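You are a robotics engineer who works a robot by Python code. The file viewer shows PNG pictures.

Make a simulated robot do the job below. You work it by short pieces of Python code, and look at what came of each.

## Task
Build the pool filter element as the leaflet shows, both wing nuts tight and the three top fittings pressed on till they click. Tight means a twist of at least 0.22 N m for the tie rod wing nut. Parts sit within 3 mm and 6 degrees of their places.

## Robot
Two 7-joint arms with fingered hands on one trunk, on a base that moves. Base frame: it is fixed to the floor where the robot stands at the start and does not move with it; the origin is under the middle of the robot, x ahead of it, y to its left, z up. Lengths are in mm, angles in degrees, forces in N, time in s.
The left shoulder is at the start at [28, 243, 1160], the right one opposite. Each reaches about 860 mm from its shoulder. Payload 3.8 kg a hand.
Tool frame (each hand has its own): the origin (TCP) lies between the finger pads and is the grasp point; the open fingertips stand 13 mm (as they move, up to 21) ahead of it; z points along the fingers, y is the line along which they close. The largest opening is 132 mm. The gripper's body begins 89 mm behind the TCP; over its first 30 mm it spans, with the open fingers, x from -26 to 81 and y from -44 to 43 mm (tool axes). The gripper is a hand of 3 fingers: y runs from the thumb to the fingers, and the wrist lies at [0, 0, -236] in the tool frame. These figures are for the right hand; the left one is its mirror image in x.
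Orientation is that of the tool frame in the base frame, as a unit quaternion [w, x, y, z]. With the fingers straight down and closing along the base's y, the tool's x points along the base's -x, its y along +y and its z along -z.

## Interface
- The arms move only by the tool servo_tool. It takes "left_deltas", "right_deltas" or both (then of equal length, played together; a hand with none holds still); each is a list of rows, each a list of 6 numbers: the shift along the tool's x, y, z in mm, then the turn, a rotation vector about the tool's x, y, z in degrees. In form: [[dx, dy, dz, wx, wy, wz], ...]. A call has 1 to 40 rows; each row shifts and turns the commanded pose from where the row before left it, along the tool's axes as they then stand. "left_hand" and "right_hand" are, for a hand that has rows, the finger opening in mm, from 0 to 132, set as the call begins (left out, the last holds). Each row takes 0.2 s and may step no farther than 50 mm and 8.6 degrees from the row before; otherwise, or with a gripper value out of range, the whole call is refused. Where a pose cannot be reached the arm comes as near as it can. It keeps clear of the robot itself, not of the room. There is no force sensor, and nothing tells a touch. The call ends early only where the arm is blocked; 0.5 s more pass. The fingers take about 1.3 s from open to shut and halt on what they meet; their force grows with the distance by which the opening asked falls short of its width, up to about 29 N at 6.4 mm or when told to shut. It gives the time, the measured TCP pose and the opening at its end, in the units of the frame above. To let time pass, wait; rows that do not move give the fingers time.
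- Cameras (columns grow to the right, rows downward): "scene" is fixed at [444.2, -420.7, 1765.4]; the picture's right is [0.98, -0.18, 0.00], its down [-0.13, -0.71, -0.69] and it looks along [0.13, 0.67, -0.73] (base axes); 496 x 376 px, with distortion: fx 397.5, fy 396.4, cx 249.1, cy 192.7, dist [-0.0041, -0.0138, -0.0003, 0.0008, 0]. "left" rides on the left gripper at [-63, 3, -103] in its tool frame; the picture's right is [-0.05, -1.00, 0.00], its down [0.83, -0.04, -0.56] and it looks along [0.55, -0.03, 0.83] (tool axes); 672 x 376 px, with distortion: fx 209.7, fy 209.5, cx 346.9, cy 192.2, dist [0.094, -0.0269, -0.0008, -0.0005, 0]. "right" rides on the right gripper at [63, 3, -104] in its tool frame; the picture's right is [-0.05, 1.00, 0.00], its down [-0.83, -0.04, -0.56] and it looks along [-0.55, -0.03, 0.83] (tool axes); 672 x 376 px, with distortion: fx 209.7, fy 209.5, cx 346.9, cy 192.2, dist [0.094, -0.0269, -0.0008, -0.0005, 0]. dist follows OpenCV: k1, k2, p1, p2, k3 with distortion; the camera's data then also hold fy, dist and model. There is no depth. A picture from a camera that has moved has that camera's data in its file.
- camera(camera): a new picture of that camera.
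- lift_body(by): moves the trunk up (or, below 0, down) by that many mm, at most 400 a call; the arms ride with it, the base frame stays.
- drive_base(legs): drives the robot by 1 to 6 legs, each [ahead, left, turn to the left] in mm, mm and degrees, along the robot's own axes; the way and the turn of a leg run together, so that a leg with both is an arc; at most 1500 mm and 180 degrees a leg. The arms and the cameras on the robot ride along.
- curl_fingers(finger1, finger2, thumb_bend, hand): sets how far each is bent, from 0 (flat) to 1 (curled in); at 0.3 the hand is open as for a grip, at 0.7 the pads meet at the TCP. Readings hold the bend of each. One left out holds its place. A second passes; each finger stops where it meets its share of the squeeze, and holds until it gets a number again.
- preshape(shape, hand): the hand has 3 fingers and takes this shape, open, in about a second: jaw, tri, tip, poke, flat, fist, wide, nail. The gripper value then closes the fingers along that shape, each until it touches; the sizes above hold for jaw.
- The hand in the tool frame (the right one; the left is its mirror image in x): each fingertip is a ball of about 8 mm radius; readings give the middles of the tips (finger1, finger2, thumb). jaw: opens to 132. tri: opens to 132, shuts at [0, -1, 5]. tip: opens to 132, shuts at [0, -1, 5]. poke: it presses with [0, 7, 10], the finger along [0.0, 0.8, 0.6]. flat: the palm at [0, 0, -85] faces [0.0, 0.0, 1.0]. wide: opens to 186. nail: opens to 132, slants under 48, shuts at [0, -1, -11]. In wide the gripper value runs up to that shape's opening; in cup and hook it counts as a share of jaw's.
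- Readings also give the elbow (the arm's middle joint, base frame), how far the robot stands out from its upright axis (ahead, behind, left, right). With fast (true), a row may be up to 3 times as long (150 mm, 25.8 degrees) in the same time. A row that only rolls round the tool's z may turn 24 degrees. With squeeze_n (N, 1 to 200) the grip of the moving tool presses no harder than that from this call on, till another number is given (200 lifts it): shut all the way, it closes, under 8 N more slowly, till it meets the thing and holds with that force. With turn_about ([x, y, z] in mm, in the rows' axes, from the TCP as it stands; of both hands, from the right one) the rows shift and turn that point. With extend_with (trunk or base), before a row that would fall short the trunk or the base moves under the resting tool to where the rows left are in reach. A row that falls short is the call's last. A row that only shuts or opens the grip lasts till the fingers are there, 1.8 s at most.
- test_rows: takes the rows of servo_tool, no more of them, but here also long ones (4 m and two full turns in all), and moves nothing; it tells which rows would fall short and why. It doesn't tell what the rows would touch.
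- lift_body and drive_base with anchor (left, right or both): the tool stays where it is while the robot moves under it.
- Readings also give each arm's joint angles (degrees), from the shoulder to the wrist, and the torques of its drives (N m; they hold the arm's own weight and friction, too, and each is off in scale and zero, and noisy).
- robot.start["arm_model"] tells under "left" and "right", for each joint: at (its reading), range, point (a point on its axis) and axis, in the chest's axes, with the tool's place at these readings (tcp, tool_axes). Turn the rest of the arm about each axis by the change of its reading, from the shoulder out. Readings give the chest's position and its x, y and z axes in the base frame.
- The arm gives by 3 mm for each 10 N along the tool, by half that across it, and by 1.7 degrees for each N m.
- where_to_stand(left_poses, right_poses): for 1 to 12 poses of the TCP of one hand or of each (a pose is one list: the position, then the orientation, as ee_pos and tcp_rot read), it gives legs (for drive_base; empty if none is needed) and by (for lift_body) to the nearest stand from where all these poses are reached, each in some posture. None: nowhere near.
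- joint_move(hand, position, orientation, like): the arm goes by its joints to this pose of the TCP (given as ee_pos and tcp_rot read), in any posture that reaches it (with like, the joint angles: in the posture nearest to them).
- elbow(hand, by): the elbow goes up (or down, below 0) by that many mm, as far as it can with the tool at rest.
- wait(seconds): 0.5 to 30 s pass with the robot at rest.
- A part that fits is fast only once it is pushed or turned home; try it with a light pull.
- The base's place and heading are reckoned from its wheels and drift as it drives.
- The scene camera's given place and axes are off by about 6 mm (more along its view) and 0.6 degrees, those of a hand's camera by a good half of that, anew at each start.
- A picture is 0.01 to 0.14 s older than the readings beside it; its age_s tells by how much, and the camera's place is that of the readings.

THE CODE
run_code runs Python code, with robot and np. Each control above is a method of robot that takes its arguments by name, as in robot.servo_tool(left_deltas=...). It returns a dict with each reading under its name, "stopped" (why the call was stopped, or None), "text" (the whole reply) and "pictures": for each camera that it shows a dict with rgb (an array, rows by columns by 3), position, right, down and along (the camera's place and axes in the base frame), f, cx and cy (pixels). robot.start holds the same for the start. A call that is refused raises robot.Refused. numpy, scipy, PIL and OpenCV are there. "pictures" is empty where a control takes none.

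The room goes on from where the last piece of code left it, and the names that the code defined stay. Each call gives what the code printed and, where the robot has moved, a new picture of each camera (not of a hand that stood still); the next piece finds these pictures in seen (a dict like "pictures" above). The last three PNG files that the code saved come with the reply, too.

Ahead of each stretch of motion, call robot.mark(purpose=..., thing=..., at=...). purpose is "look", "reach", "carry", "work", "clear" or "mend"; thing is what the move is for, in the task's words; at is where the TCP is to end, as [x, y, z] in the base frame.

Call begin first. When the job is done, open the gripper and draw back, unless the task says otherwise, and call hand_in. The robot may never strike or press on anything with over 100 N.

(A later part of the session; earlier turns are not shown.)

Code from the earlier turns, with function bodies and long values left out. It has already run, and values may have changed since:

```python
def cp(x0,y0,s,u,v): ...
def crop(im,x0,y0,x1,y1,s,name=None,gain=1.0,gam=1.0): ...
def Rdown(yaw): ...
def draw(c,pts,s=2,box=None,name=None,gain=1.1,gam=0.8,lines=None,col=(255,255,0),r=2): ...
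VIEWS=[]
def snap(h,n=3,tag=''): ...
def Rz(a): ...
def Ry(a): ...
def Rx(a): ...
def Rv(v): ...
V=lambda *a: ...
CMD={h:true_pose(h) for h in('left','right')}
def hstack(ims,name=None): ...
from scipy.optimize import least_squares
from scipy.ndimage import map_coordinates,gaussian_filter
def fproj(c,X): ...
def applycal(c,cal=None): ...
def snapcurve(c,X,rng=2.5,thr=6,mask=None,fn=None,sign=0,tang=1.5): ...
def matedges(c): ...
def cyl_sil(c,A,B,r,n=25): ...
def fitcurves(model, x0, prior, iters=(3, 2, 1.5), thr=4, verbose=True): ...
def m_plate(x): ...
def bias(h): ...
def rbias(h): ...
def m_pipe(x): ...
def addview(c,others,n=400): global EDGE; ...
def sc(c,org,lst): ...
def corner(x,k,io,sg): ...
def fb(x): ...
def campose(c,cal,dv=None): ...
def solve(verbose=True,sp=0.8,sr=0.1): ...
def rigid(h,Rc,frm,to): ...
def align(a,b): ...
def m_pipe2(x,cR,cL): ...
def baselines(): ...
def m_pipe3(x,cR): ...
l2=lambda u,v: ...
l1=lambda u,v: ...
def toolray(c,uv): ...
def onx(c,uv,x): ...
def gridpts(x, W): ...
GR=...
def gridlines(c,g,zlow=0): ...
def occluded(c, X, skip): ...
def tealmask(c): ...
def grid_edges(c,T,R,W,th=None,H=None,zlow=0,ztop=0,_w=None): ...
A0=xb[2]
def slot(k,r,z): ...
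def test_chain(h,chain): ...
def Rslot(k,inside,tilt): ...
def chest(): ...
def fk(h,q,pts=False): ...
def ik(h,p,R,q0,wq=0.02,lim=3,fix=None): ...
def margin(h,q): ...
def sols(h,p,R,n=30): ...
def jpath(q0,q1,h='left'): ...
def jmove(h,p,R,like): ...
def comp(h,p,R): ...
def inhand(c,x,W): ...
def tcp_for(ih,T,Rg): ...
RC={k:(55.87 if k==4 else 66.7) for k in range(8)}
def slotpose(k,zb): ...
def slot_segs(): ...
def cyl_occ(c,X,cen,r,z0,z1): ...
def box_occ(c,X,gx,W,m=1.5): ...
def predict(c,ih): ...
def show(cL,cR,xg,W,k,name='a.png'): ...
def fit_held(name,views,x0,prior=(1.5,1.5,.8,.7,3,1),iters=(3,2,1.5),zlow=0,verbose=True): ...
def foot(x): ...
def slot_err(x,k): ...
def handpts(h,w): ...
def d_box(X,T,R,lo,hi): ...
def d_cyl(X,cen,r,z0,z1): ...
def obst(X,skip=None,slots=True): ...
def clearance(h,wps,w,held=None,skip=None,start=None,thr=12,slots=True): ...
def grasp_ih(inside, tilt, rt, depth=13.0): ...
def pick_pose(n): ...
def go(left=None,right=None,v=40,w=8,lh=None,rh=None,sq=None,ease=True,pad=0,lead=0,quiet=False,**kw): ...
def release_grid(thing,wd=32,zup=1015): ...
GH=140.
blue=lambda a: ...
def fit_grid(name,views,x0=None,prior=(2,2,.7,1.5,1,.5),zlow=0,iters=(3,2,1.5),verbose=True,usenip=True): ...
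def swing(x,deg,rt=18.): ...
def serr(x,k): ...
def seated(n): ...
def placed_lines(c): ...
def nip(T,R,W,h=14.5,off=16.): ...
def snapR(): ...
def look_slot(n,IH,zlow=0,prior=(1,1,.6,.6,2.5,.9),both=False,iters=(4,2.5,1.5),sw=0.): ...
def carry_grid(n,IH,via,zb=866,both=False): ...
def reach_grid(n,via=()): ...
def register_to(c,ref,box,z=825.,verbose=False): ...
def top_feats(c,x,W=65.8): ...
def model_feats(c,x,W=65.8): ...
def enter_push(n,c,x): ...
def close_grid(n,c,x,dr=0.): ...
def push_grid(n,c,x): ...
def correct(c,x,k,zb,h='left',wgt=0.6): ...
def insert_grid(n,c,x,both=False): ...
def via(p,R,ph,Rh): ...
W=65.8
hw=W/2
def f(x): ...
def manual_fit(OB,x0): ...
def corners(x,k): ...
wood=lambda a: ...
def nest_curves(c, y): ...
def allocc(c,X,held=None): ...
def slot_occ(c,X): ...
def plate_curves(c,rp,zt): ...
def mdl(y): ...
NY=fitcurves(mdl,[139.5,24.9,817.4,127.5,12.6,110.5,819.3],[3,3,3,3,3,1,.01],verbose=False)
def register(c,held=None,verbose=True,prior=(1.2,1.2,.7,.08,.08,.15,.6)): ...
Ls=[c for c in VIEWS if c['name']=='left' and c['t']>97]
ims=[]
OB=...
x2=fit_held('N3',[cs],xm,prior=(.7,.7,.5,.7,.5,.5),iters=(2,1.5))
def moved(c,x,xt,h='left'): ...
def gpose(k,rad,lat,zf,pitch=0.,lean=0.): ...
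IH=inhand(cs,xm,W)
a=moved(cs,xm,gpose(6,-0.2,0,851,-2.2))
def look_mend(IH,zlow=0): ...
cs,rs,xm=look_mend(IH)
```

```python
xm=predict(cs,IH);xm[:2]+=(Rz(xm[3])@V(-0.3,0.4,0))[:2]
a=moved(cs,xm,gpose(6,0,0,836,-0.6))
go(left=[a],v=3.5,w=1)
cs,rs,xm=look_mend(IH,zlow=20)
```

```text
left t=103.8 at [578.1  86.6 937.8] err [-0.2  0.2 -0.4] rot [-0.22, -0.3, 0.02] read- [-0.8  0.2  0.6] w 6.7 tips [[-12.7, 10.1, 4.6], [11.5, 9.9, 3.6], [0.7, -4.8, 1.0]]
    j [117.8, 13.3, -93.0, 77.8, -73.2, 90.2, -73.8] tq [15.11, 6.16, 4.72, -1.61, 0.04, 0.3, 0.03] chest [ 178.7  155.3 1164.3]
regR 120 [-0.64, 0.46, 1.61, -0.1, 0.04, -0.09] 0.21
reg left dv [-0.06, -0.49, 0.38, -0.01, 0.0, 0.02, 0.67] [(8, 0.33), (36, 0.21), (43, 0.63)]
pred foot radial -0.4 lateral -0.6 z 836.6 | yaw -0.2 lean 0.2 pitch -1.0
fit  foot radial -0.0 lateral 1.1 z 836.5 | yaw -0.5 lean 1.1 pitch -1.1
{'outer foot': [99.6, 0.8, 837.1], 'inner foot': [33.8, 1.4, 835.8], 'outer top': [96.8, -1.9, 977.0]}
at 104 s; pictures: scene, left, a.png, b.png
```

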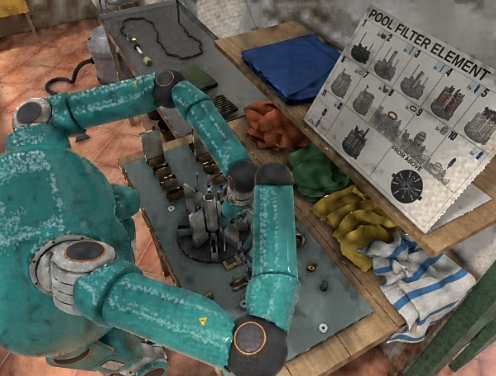

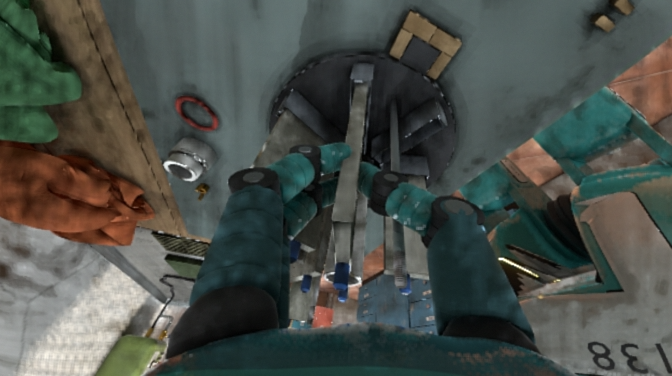

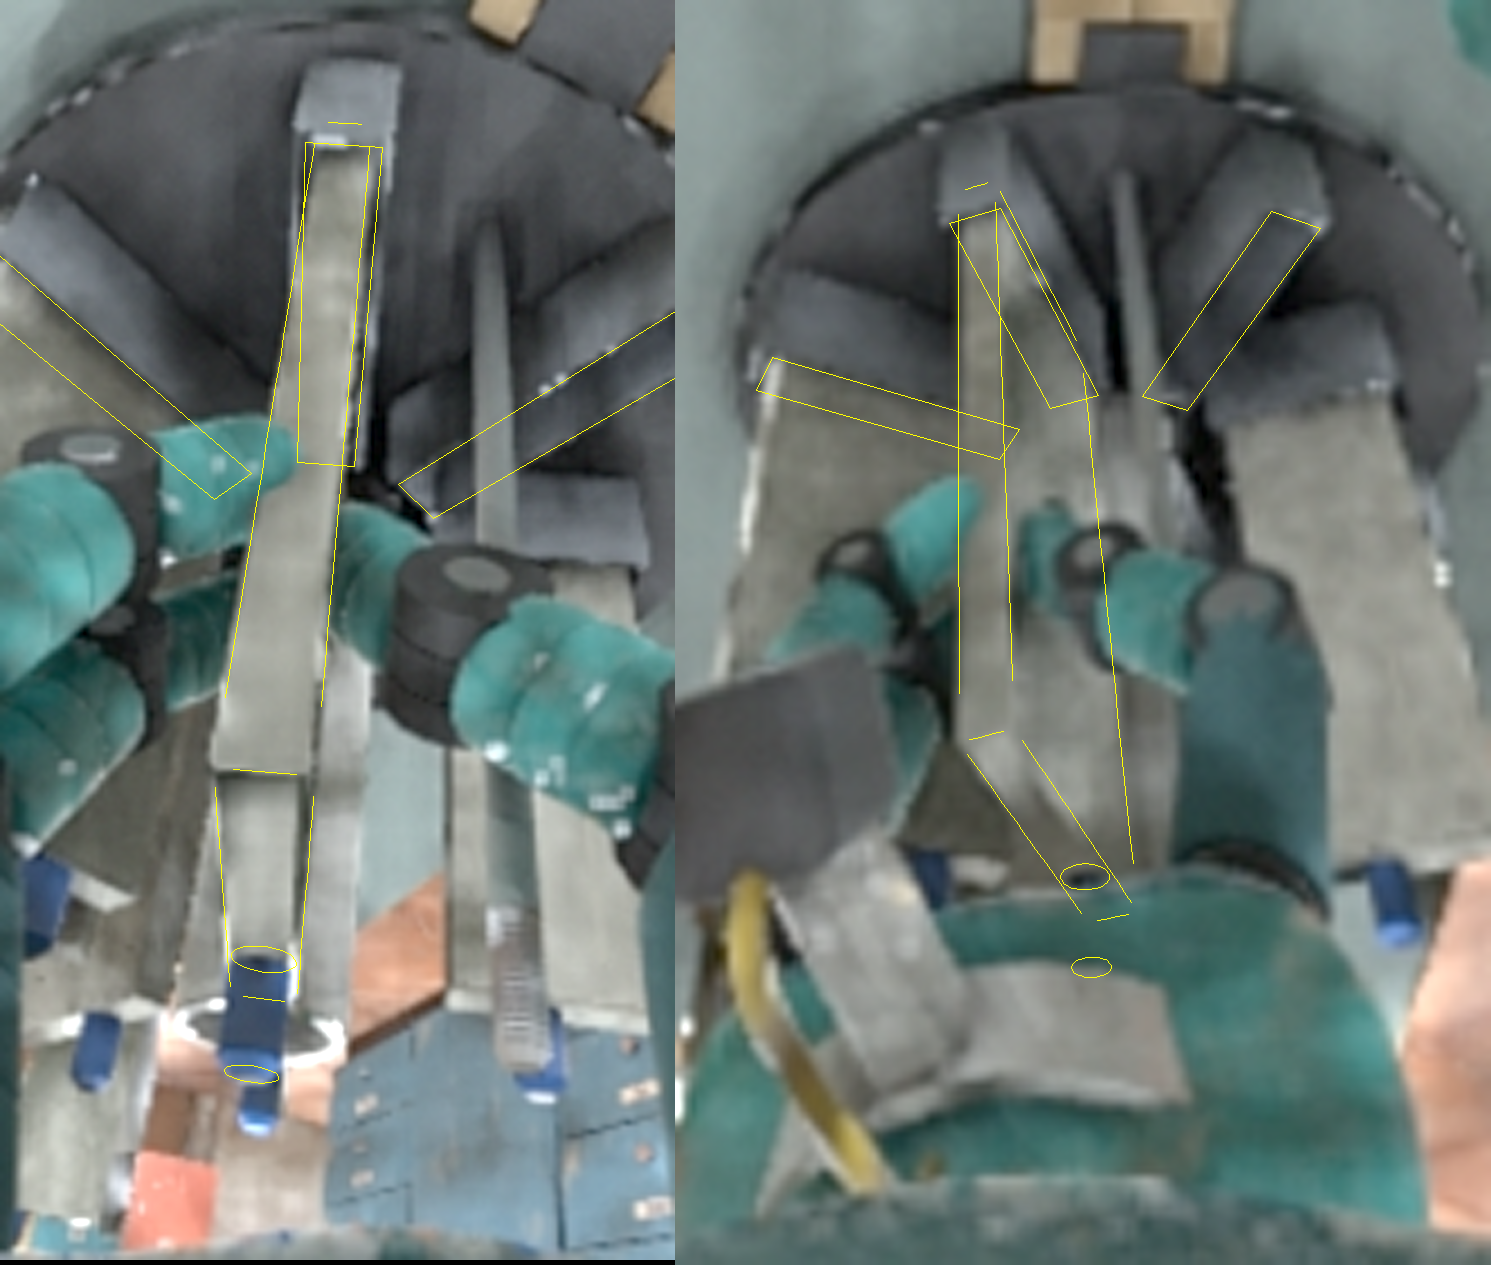

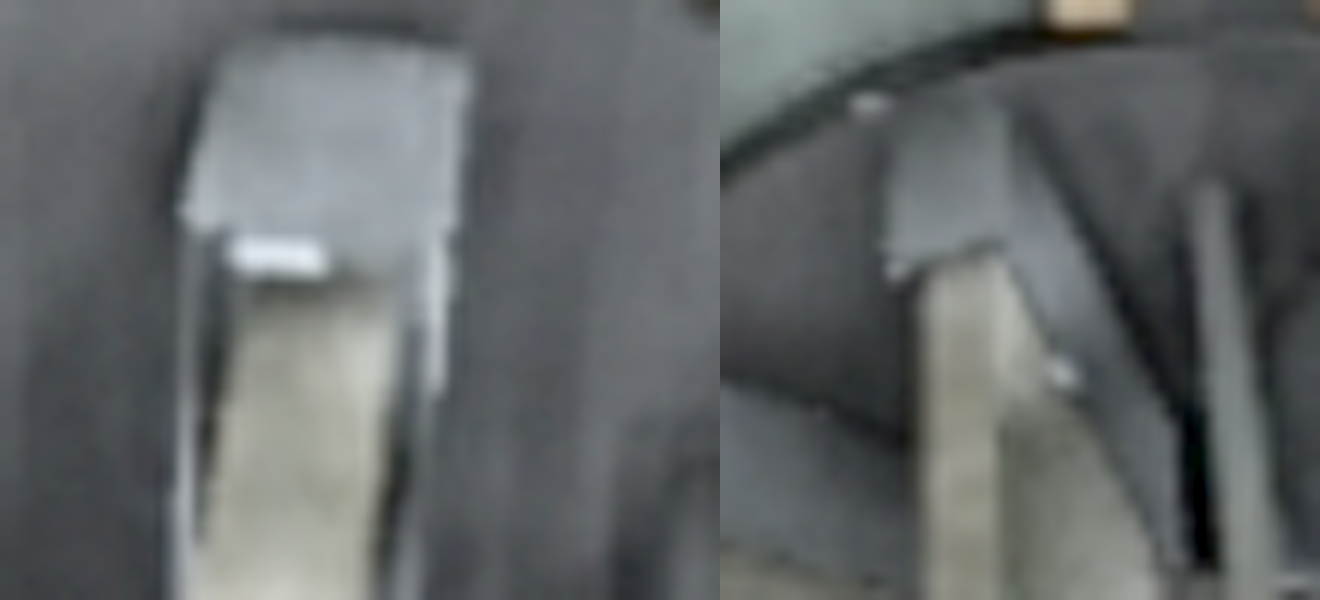

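```python
xa=(xm+predict(cs,IH))/2
a=moved(cs,xa,gpose(6,0,0,817.5,0))
go(left=[a],v=5,w=1)
cs,rs,xm=look_mend(IH,zlow=36)
```

```text
left t=105.3 at [581.3  85.5 920.1] err [1.2 0.6 1.2] rot [-0.03, -0.37, 0.34] read- [-2.1 -0.5  1.3] w 6.7 tips [[-12.7, 10.1, 4.6], [11.5, 9.9, 3.6], [0.4, -4.9, 0.5]]
    j [116.0, 11.3, -94.1, 74.5, -73.7, 90.2, -75.0] tq [12.78, 4.61, 2.91, -1.04, -0.1, -0.44, -0.06] chest [ 177.7  156.4 1165.2]
regR 120 [-0.66, 0.36, 1.59, -0.08, 0.03, -0.12] 0.19
reg left dv [-0.18, -0.36, 1.04, -0.01, 0.01, -0.04, 0.58] [(24, 0.41), (31, 0.27), (42, 0.57)]
pred foot radial -0.4 lateral 0.7 z 820.0 | yaw 0.4 lean -0.3 pitch 0.2
fit  foot radial 0.5 lateral 1.1 z 820.0 | yaw 0.1 lean -0.2 pitch -0.2
{'outer foot': [100.1, 1.2, 820.1], 'inner foot': [34.3, 1.1, 819.8], 'outer top': [99.5, 1.6, 960.1]}
at 105 s; pictures: scene, left, a.png, b.png
```

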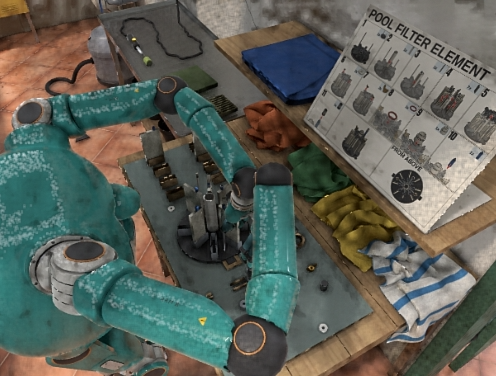

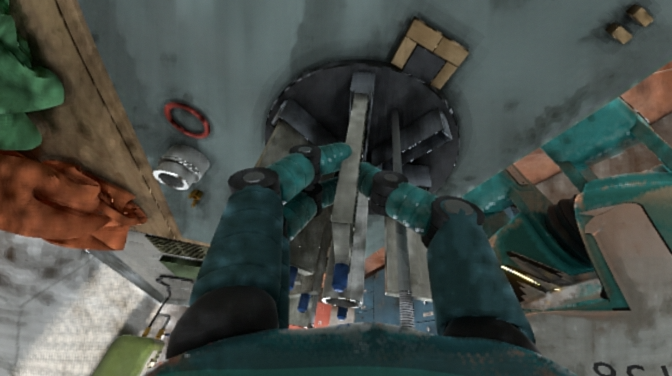

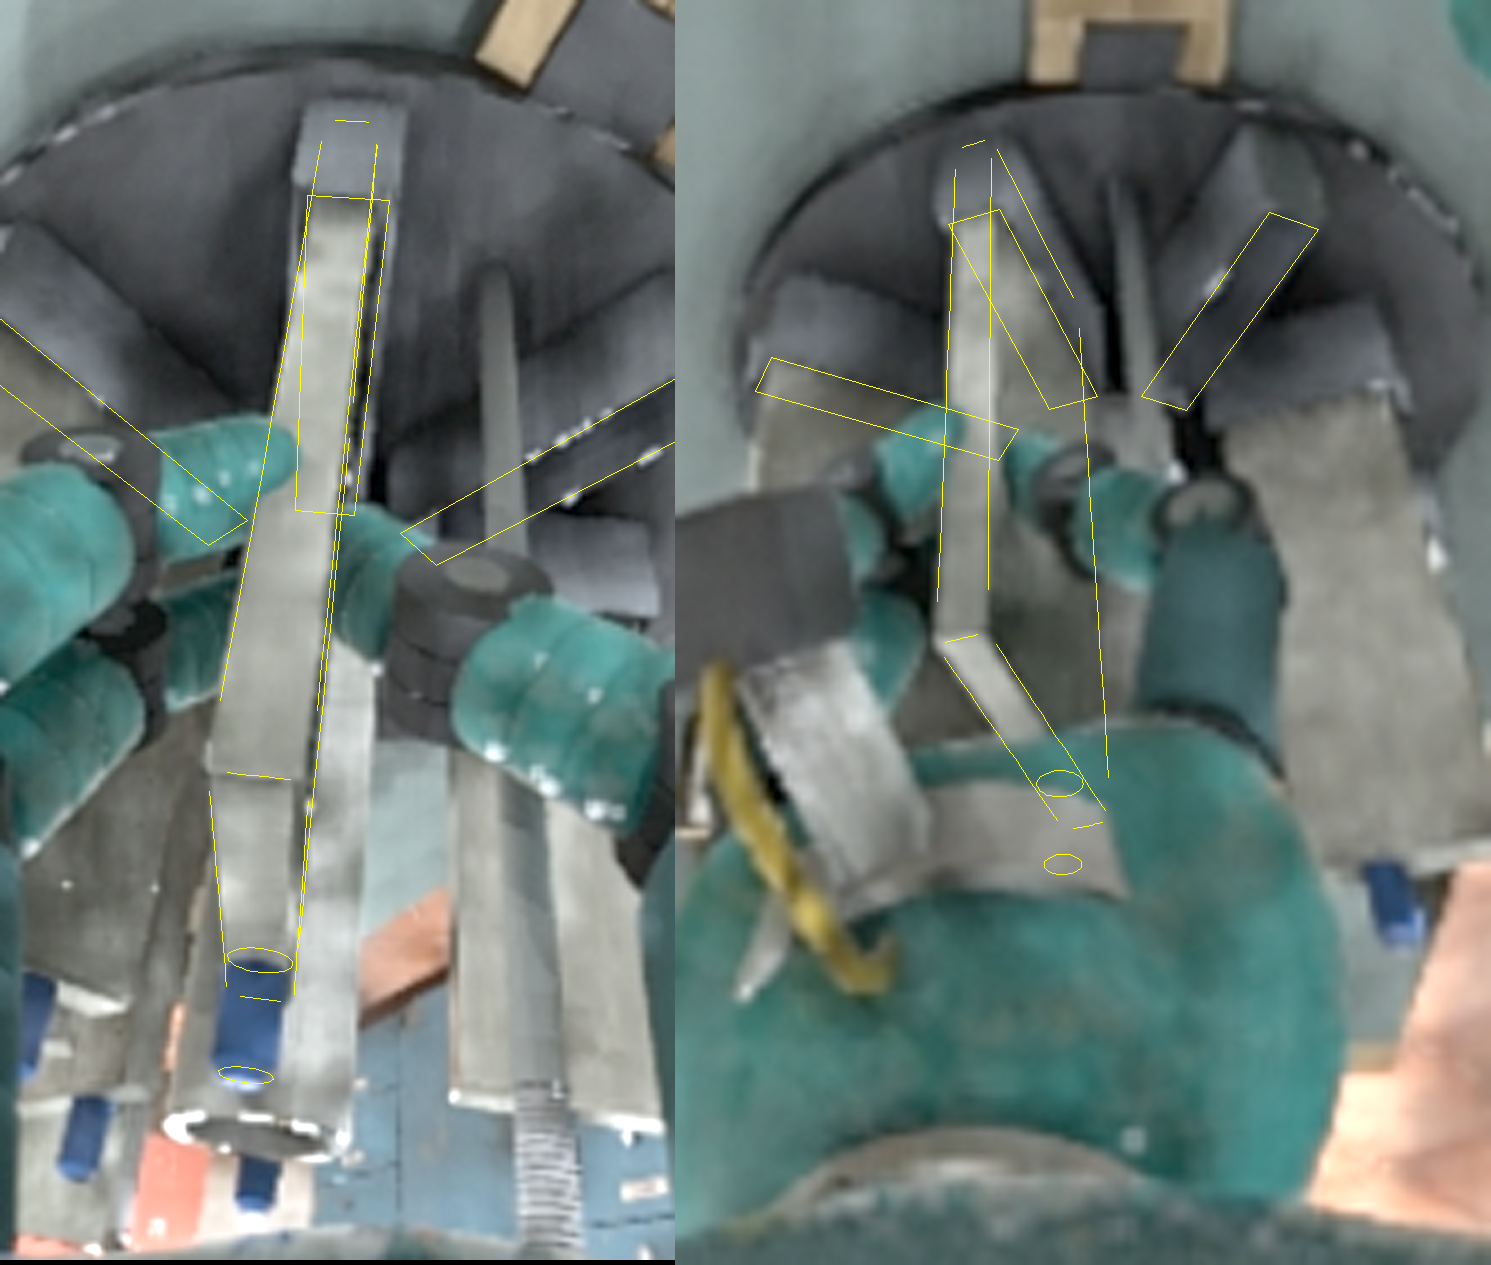

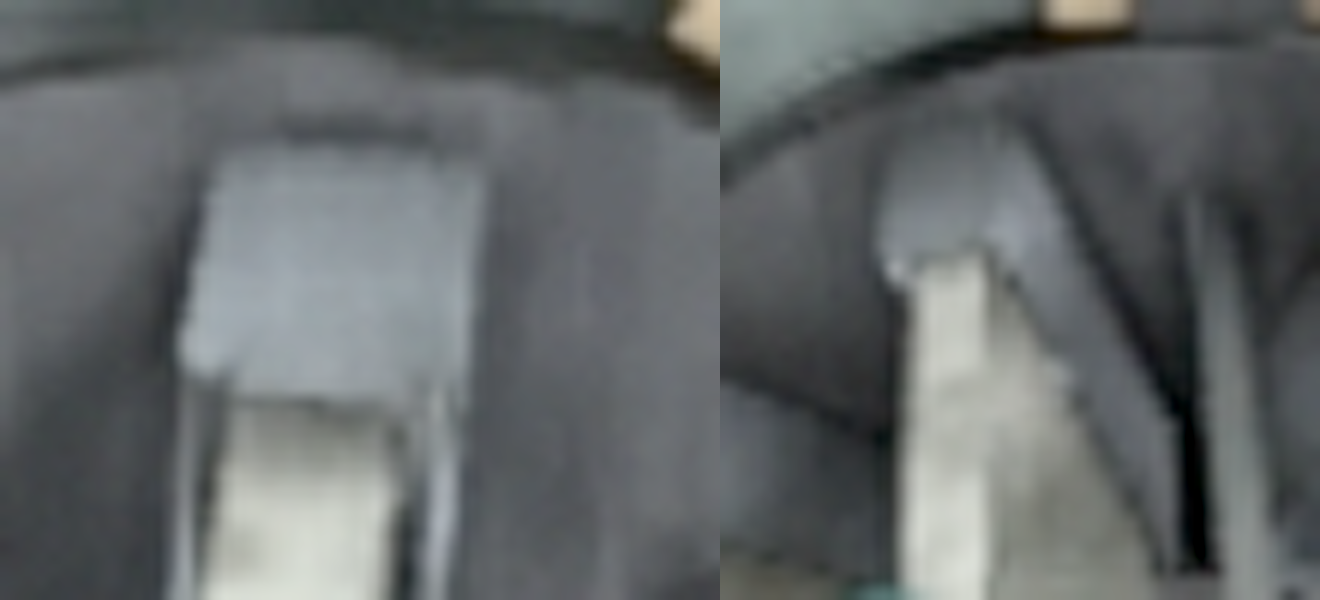

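```python
seated('N3');release_grid('grid',24,1025)
GR['N4']['x'][0]=498.3
cg,xg=reach_grid('N4',via=[(V(560,220,1045),Rv(V(0,0,0))@Rdown(-45),40)])
r=snapR();hstack([draw(r,None,5,(290,230,445,376),None,1.4,.7,lines=placed_lines(r)),crop(r['rgb'],290,230,445,376,5,None,1.4,.7)],'a.png')
```

```text
left t=108.0 at [ 581.4   84.1 1026.5] err [ 1.4 -0.8  1.5] rot [-0.09, -0.36, 0.25] read- [-2.3  0.  -0.2] w 24.5 tips [[-12.1, 20.6, 5.4], [11.9, 20.3, 4.8], [-0.2, -20.6, 4.1]]
    j [124.9, 15.3, -88.6, 73.7, -66.6, 98.6, -77.5] tq [15.03, 6.54, 4.03, -2.37, -0.07, 0.46, -0.12] chest [ 177.9  156.2 1165.6]
clear: {}
left t=111.3 at [488.3 550.1 939.5] err [-1.2  0.3 -1.3] rot [0.17, 0.29, -0.08] read- [-0.4  0.3  0.2] w 31.7 tips [[-12.1, 24.1, 4.9], [12.4, 24.4, 5.5], [0.0, -25.7, 3.8]]
    j [100.4, 109.6, -97.0, 133.3, -86.9, 74.7, -46.3] tq [5.94, 2.19, 4.05, -0.13, -0.12, -0.02, 0.04] chest [ 179.6  155.3 1163.3]
[497.49, 549.87, 949.32, 180.64, 0.07, -0.32] +- [0.14, 0.09, 0.25, 0.19, 0.12, 0.21] [(0, 6, 0.42, 0.42), (1, 22, -0.06, 0.07), (2, 19, 0.02, 0.16), (3, 6, -0.35, 0.35), (4, 7, -0.02, 0.18), (5, 8, -0.22, 0.23), (6, 5, -0.96, 0.96), (7, 6, 1.04, 1.04)]
grid in hand [-9.1  0.4 -9.9] wanted [-9.3 -0.4 -8.5]
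regR 120 [-0.44, 0.15, 1.04, -0.01, 0.08, -0.07] 0.17
at 111 s; pictures: scene, left, b.png, a.png
```

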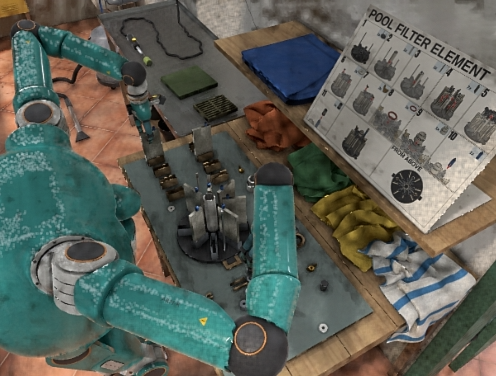

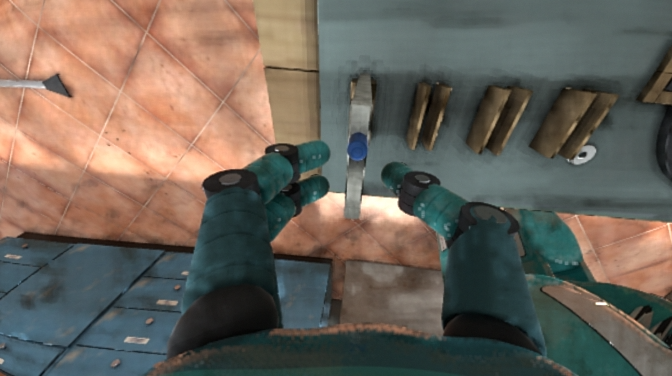

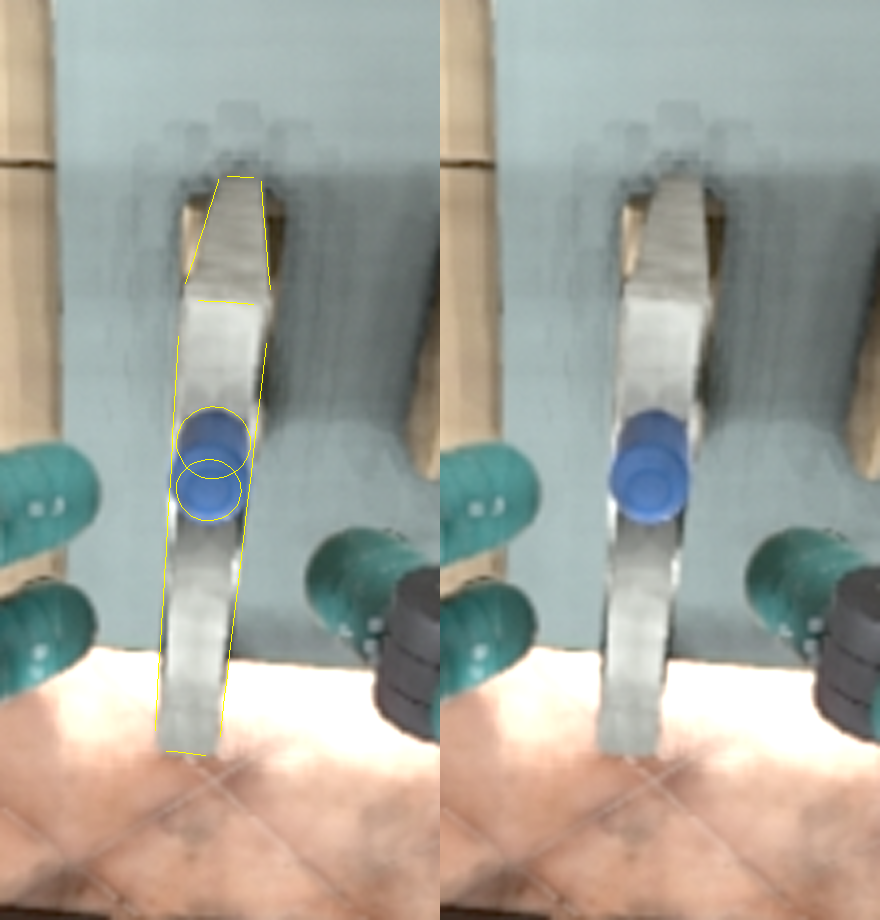

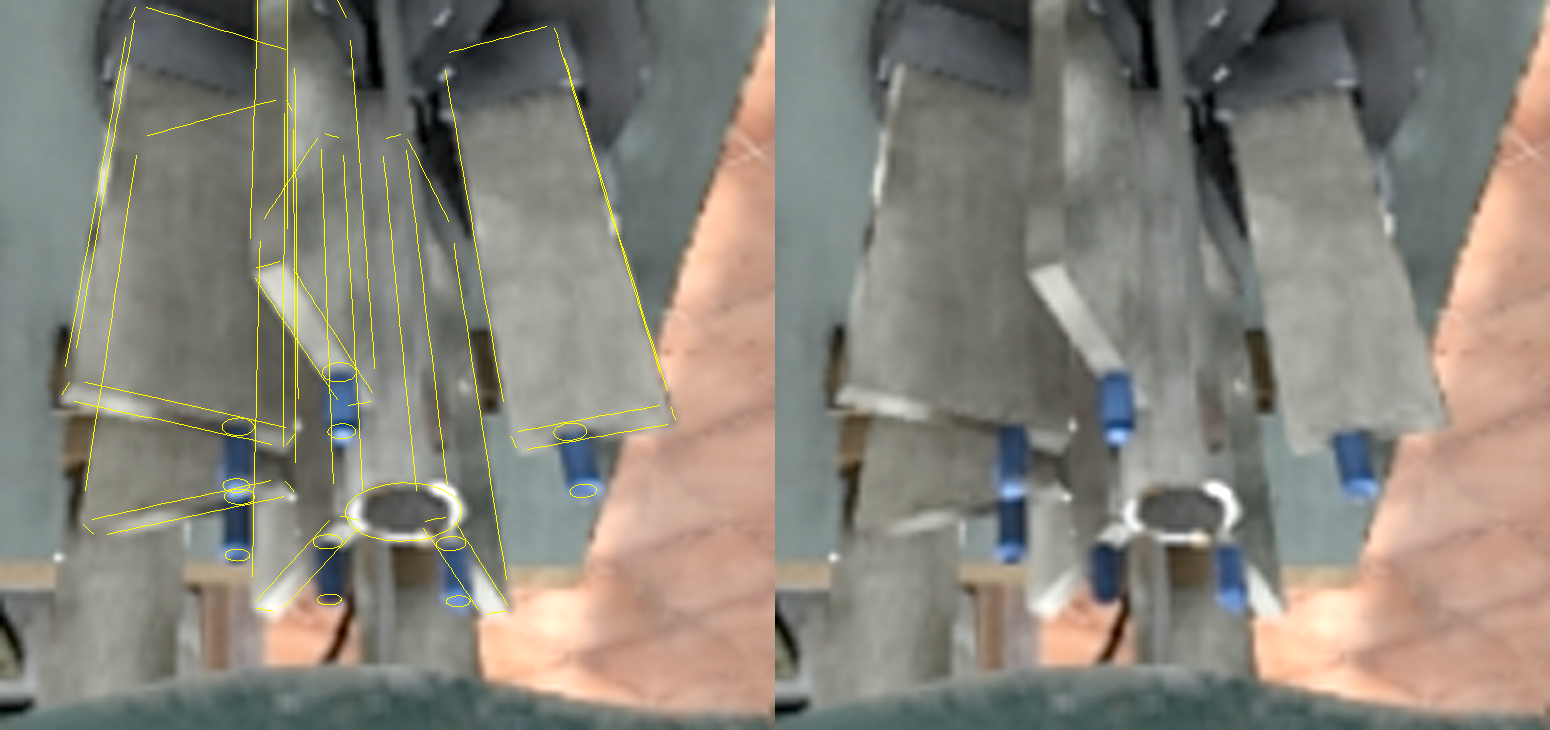

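```python
cg2,IH=close_grid('N4',cg,xg,0.)
ph,Rh=tcp_for(IH,*slotpose(3,866));print(ph,Rh,CMD['left'])
```

```text
w 7.3 in hand [-8.8 -0.3 -7.5] [0.1 0.4 0.5]
[477.7 194.2 998.5] [[-0.9  0.4  0. ]
 [ 0.4  0.9  0.1]
 [-0.   0.1 -1. ]] (array([489.3, 550.4, 942.2]), array([[-1. , -0. ,  0. ],
       [-0. ,  1. ,  0.1],
       [-0. ,  0.1, -1. ]]))
at 113 s; pictures: scene, left
```

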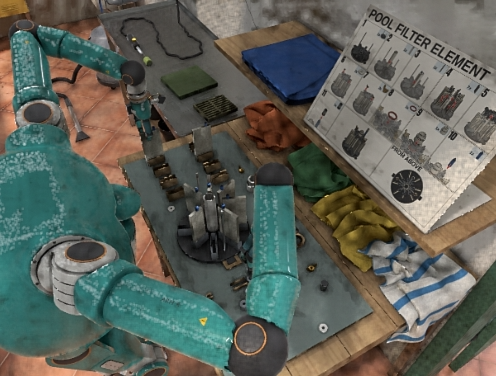

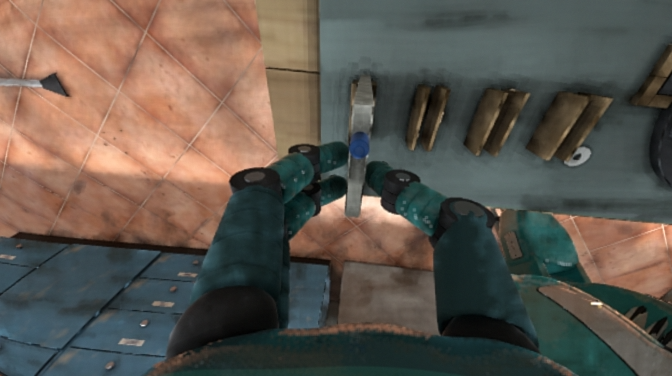

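```python
out=Rz(A0+22.5+45*3)@V(1,0,0)
def via(p,R,ph,Rh):
    return [(V(p[0],p[1],1012),R,22),(V(448,300,1012),Rh,40),(ph+out*30+V(0,0,12),Rh,18),(ph+V(0,0,10),Rh,8)]
c,r,x=carry_grid('N4',IH,via)
```

```text
clear: {'load-slots': 12.8}
left t=116.6 at [478.5 193.6 997. ] err [ 1.1  0.7 -0.2] rot [0.04, 0.09, 0.19] read- [-0.4 -1.3 -1.6] w 4.1 tips [[-12.0, 11.1, 5.3], [11.4, 11.9, 4.8], [-0.3, -10.8, 3.6]]
    j [148.4, 40.0, -114.9, 126.5, -58.5, 51.8, -19.3] tq [11.81, 5.05, 2.82, -2.51, -0.07, -0.01, 0.01] chest [ 179.4  155.2 1163.5]
regR 120 [-0.73, 0.31, 1.04, -0.05, -0.01, -0.08] 0.14
reg left dv [0.28, -0.78, -0.38, -0.01, -0.0, 0.09, 1.33] [(79, 0.18), (43, 0.17), (17, 0.65)]
pred foot radial 0.1 lateral 0.9 z 864.1 | yaw 0.3 lean 0.0 pitch -0.8
fit  foot radial -2.3 lateral 1.2 z 864.0 | yaw 0.2 lean 0.4 pitch 0.0
at 117 s; pictures: scene, left, a.png
```

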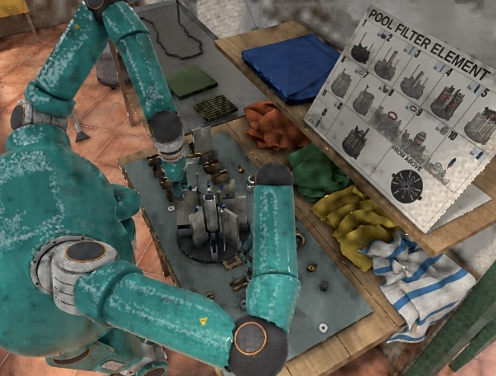

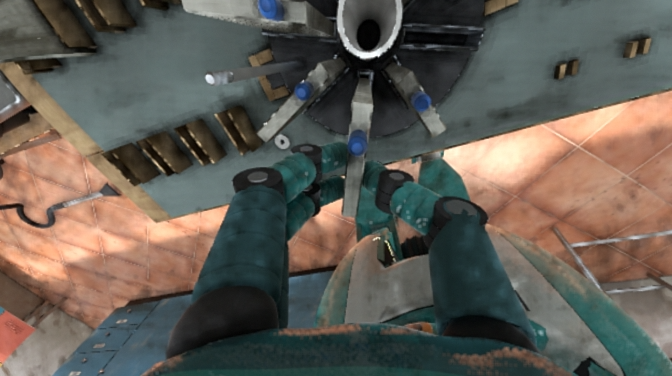

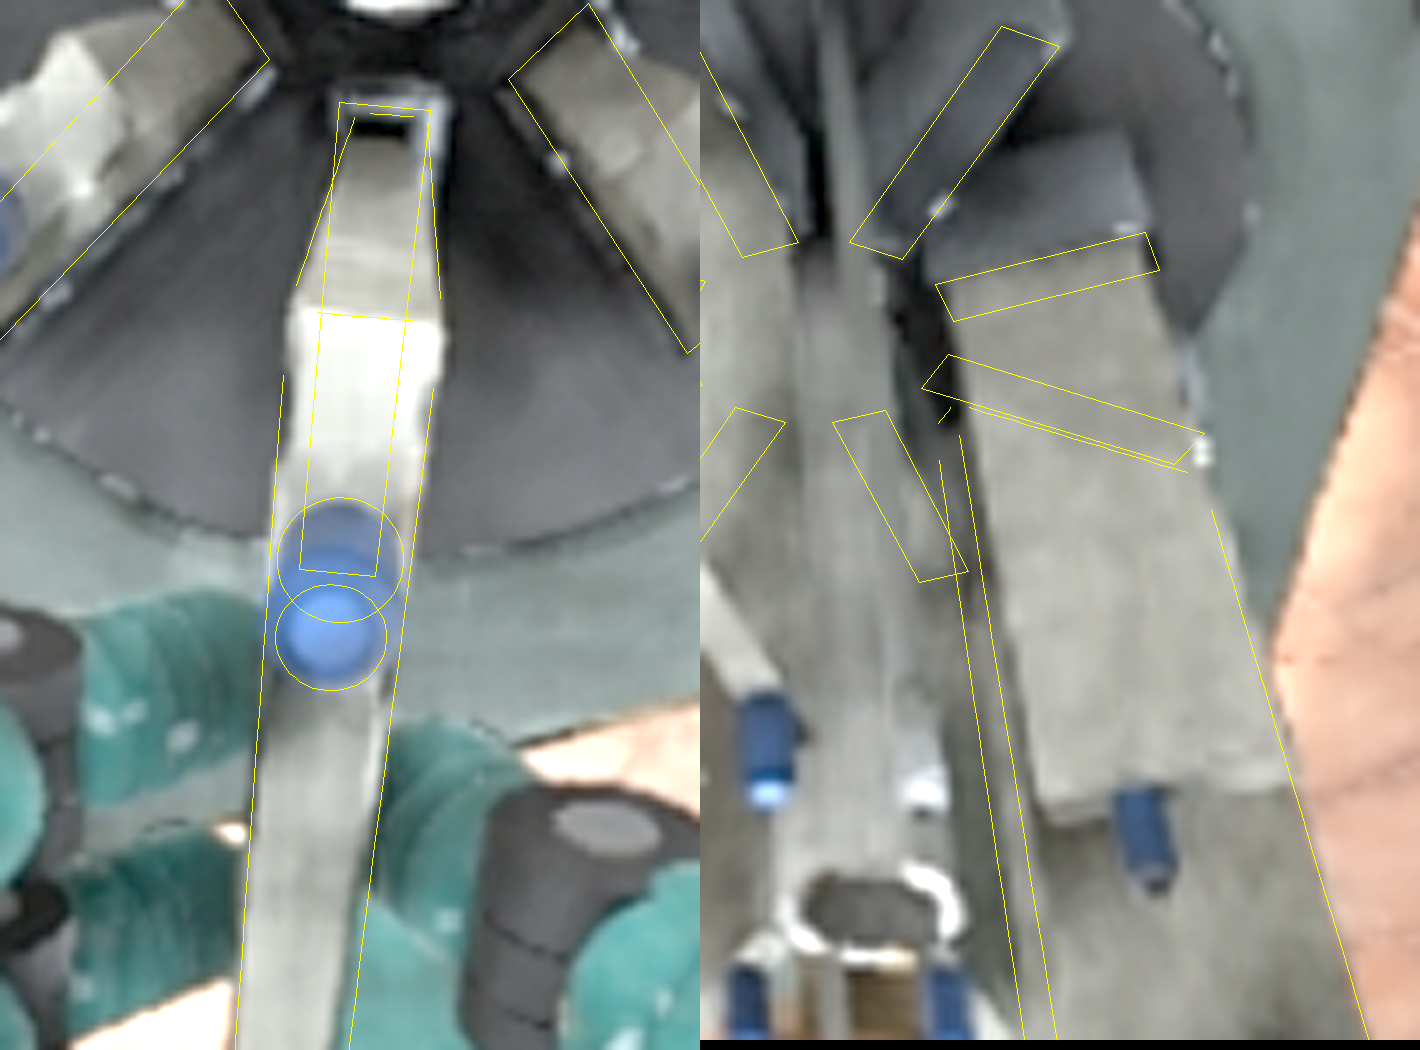

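```python
x0=swing(predict(c,IH),-1.3*(76-66.7)/18,76-66.7)
x1=fit_held('N4',[c],x0,prior=(1,1,.6,.6,2.5,.5),zlow=0,iters=(1.5,1.2),verbose=True);print(slot_err(x1,3))
g=dict(x=x1,W=65.8)
hstack([draw(c,None,16,(345,55,390,110),None,1.2,.8,lines=gridlines(c,g)),crop(c['rgb'],345,55,390,110,16,None,1.2,.8)],'b.png')
```

```text
[487.48, 189.12, 1004.59, 158.56, 0.02, -1.24] +- [0.17, 0.17, 0.37, 0.34, 0.12, 0.12] [(0, 5, 0.24, 0.24), (1, 18, -0.04, 0.29), (2, 22, 0.08, 0.12), (3, 4, -0.33, 0.33), (4, 6, -0.03, 0.08), (5, 3, 0.31, 0.31), (6, 2, 0.32, 0.32), (7, 6, -0.24, 0.32), (8, 1, 0.88, 0.88)]
foot radial 0.9 lateral 0.4 z 864.6 | yaw 0.3 lean 0.0 pitch -1.2
at 117 s; pictures: b.png
```

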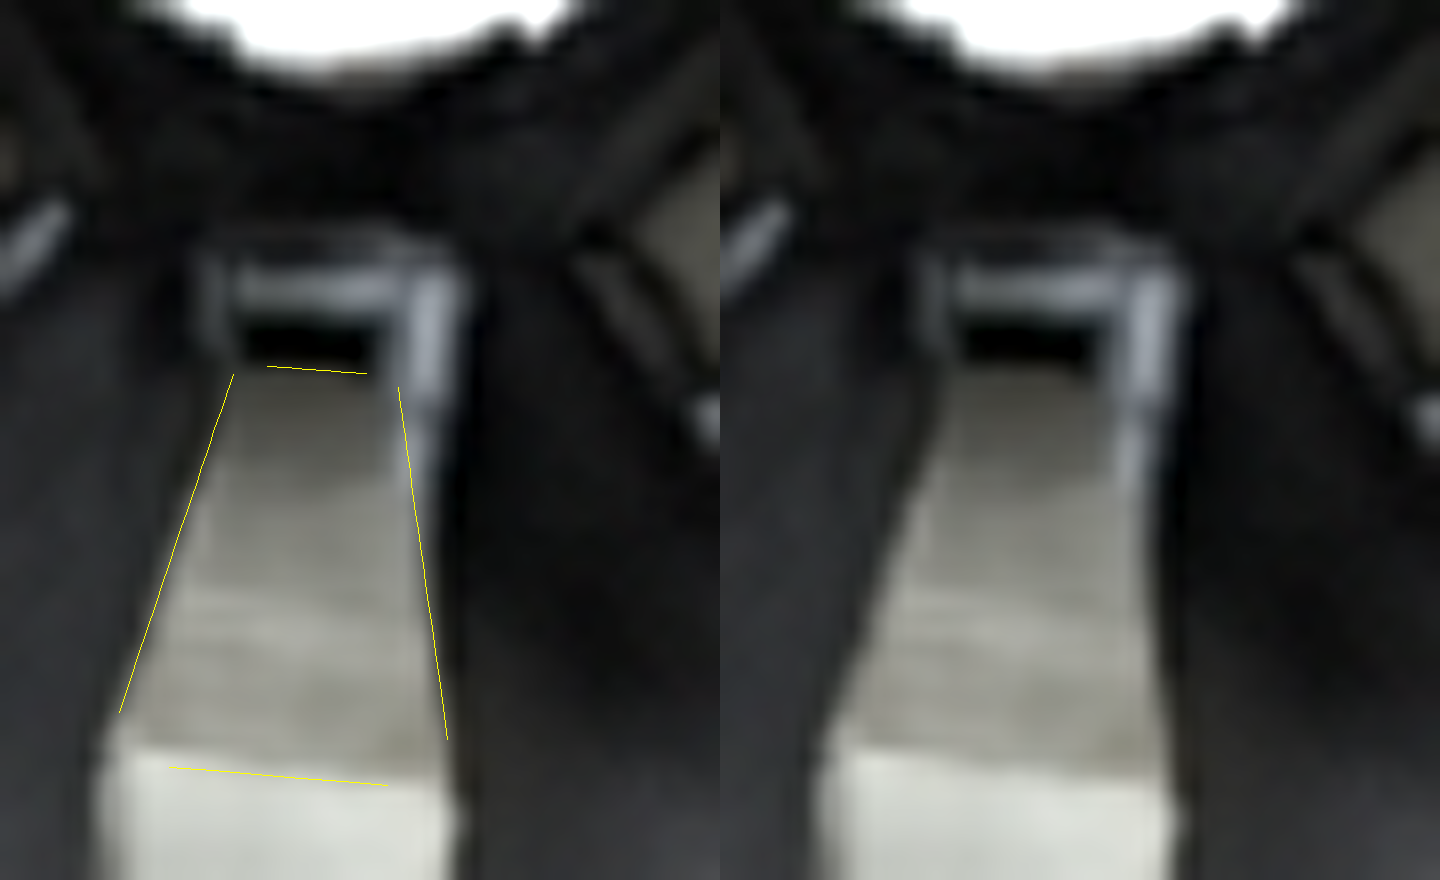

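```python
x=x1;IH=inhand(c,x,65.8)
go(left=[correct(c,x,3,856.5)],v=8,w=2,quiet=True)
c,r,x=look_slot('N4',IH,prior=(.8,.8,.4,.5,1.5,.4),iters=(1.5,1.2))
g=dict(x=x,W=65.8)
hstack([draw(c,None,16,(345,55,390,110),None,1.2,.8,lines=gridlines(c,g)),crop(c['rgb'],345,55,390,110,16,None,1.2,.8)],'a.png')
```

```text
regR 120 [-0.37, 0.21, 0.9, 0.02, 0.09, -0.07] 0.17
reg left dv [-0.31, -1.34, -0.05, -0.02, 0.02, 0.08, 1.36] [(68, 0.27), (39, 0.24), (27, 0.38)]
pred foot radial 0.0 lateral 0.8 z 855.3 | yaw -0.2 lean 0.0 pitch -0.0
fit  foot radial -1.2 lateral 1.7 z 855.6 | yaw -0.4 lean 0.5 pitch 0.4
at 117 s; pictures: scene, left, a.png
```

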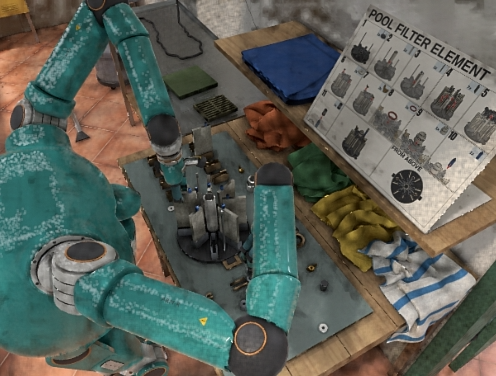

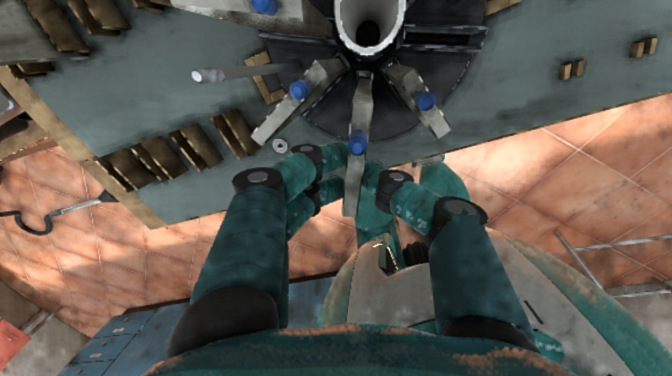

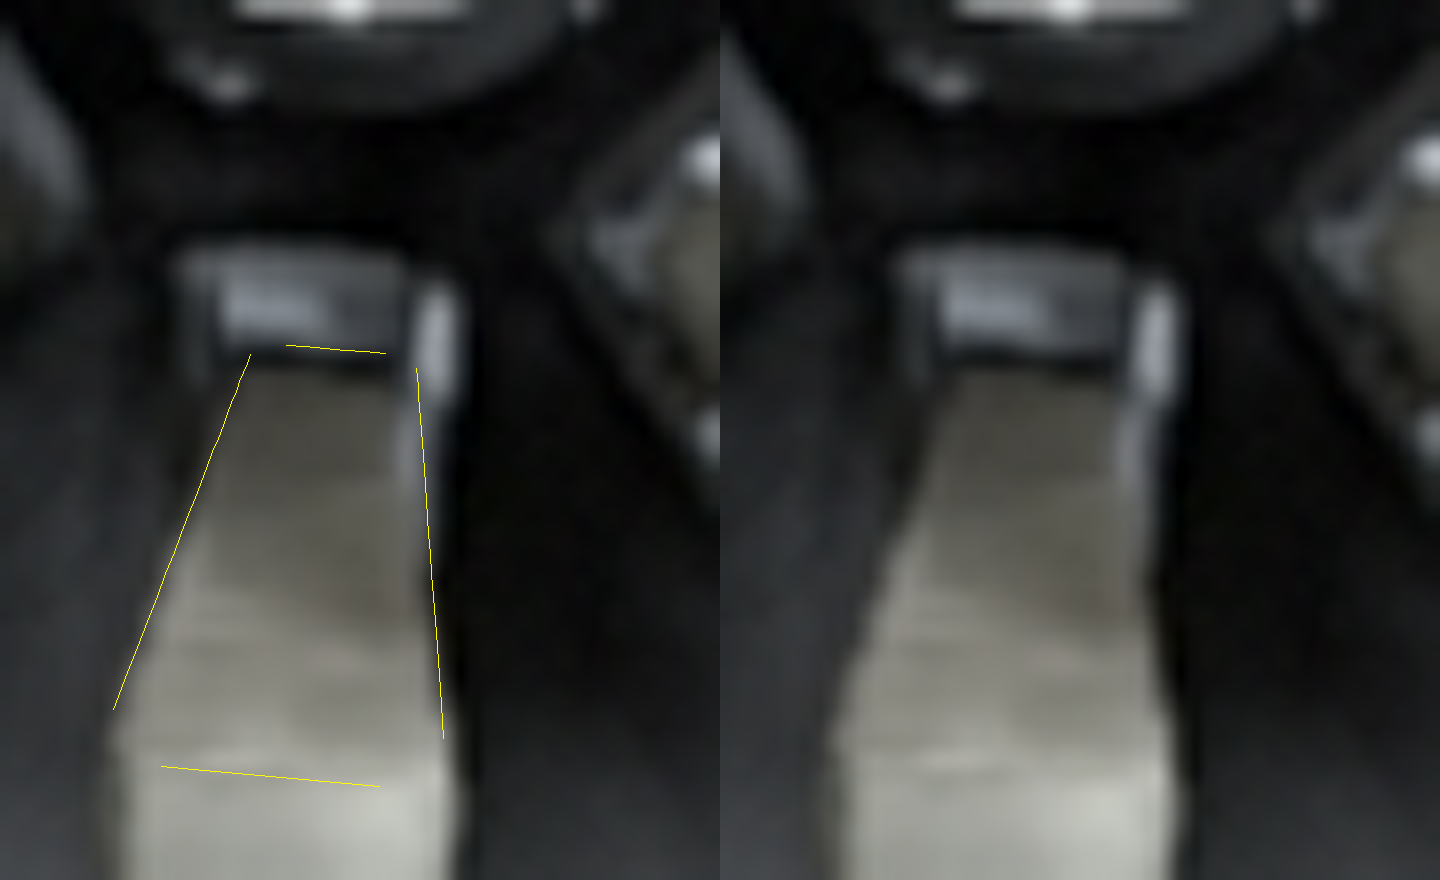

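```python
x=predict(c,IH)
c,r,x=enter_push('N4',c,x)
```

```text
left t=118.7 at [477.  194.4 974. ] err [-0.5  0.9 -0.5] rot [-0.04, 0.13, 0.07] read- [ 1.2 -0.8 -0.2] w 4.1 tips [[-12.0, 11.1, 5.3], [12.0, 10.3, 5.2], [-0.3, -10.8, 3.6]]
    j [147.3, 37.8, -117.2, 128.5, -63.8, 47.3, -15.1] tq [10.96, 4.05, 2.05, -1.56, -0.18, -0.03, 0.01] chest [ 179.4  155.2 1163.5]
reg left dv [0.11, -0.07, -0.79, -0.01, -0.01, -0.04, 0.42] [(52, 0.39), (36, 0.22), (25, 0.56)]
nipple shift [-0.5 -0.2] foot radial 0.1 lateral -0.2 z 841.3 | yaw -0.1 lean 0.1 pitch 0.0
left t=119.8 at [477.8 194.9 951.3] err [0.3 1.4 0.4] rot [-0.04, 0.14, 0.09] read- [0.2 0.4 0. ] w 4.8 tips [[-12.0, 11.2, 5.0], [12.0, 10.3, 5.2], [-0.3, -10.8, 3.6]]
    j [146.7, 35.0, -119.9, 128.7, -66.9, 43.5, -12.5] tq [10.83, 4.32, 1.67, -1.85, -0.2, 0.14, -0.02] chest [ 179.2  155.1 1163.5]
regR 120 [-0.39, 0.14, 1.18, -0.04, 0.07, -0.09] 0.18
reg left dv [-0.26, -0.55, -0.33, -0.01, 0.0, -0.01, 0.31] [(38, 0.18), (28, 0.19), (22, 0.49)]
pred foot radial -0.2 lateral -0.4 z 819.1 | yaw -0.1 lean 0.1 pitch -0.0
fit  foot radial 0.1 lateral 0.2 z 819.9 | yaw -0.5 lean 0.5 pitch -0.2
nipple shift [-0.7  0.2]
at 120 s; pictures: scene, left, a.png
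```

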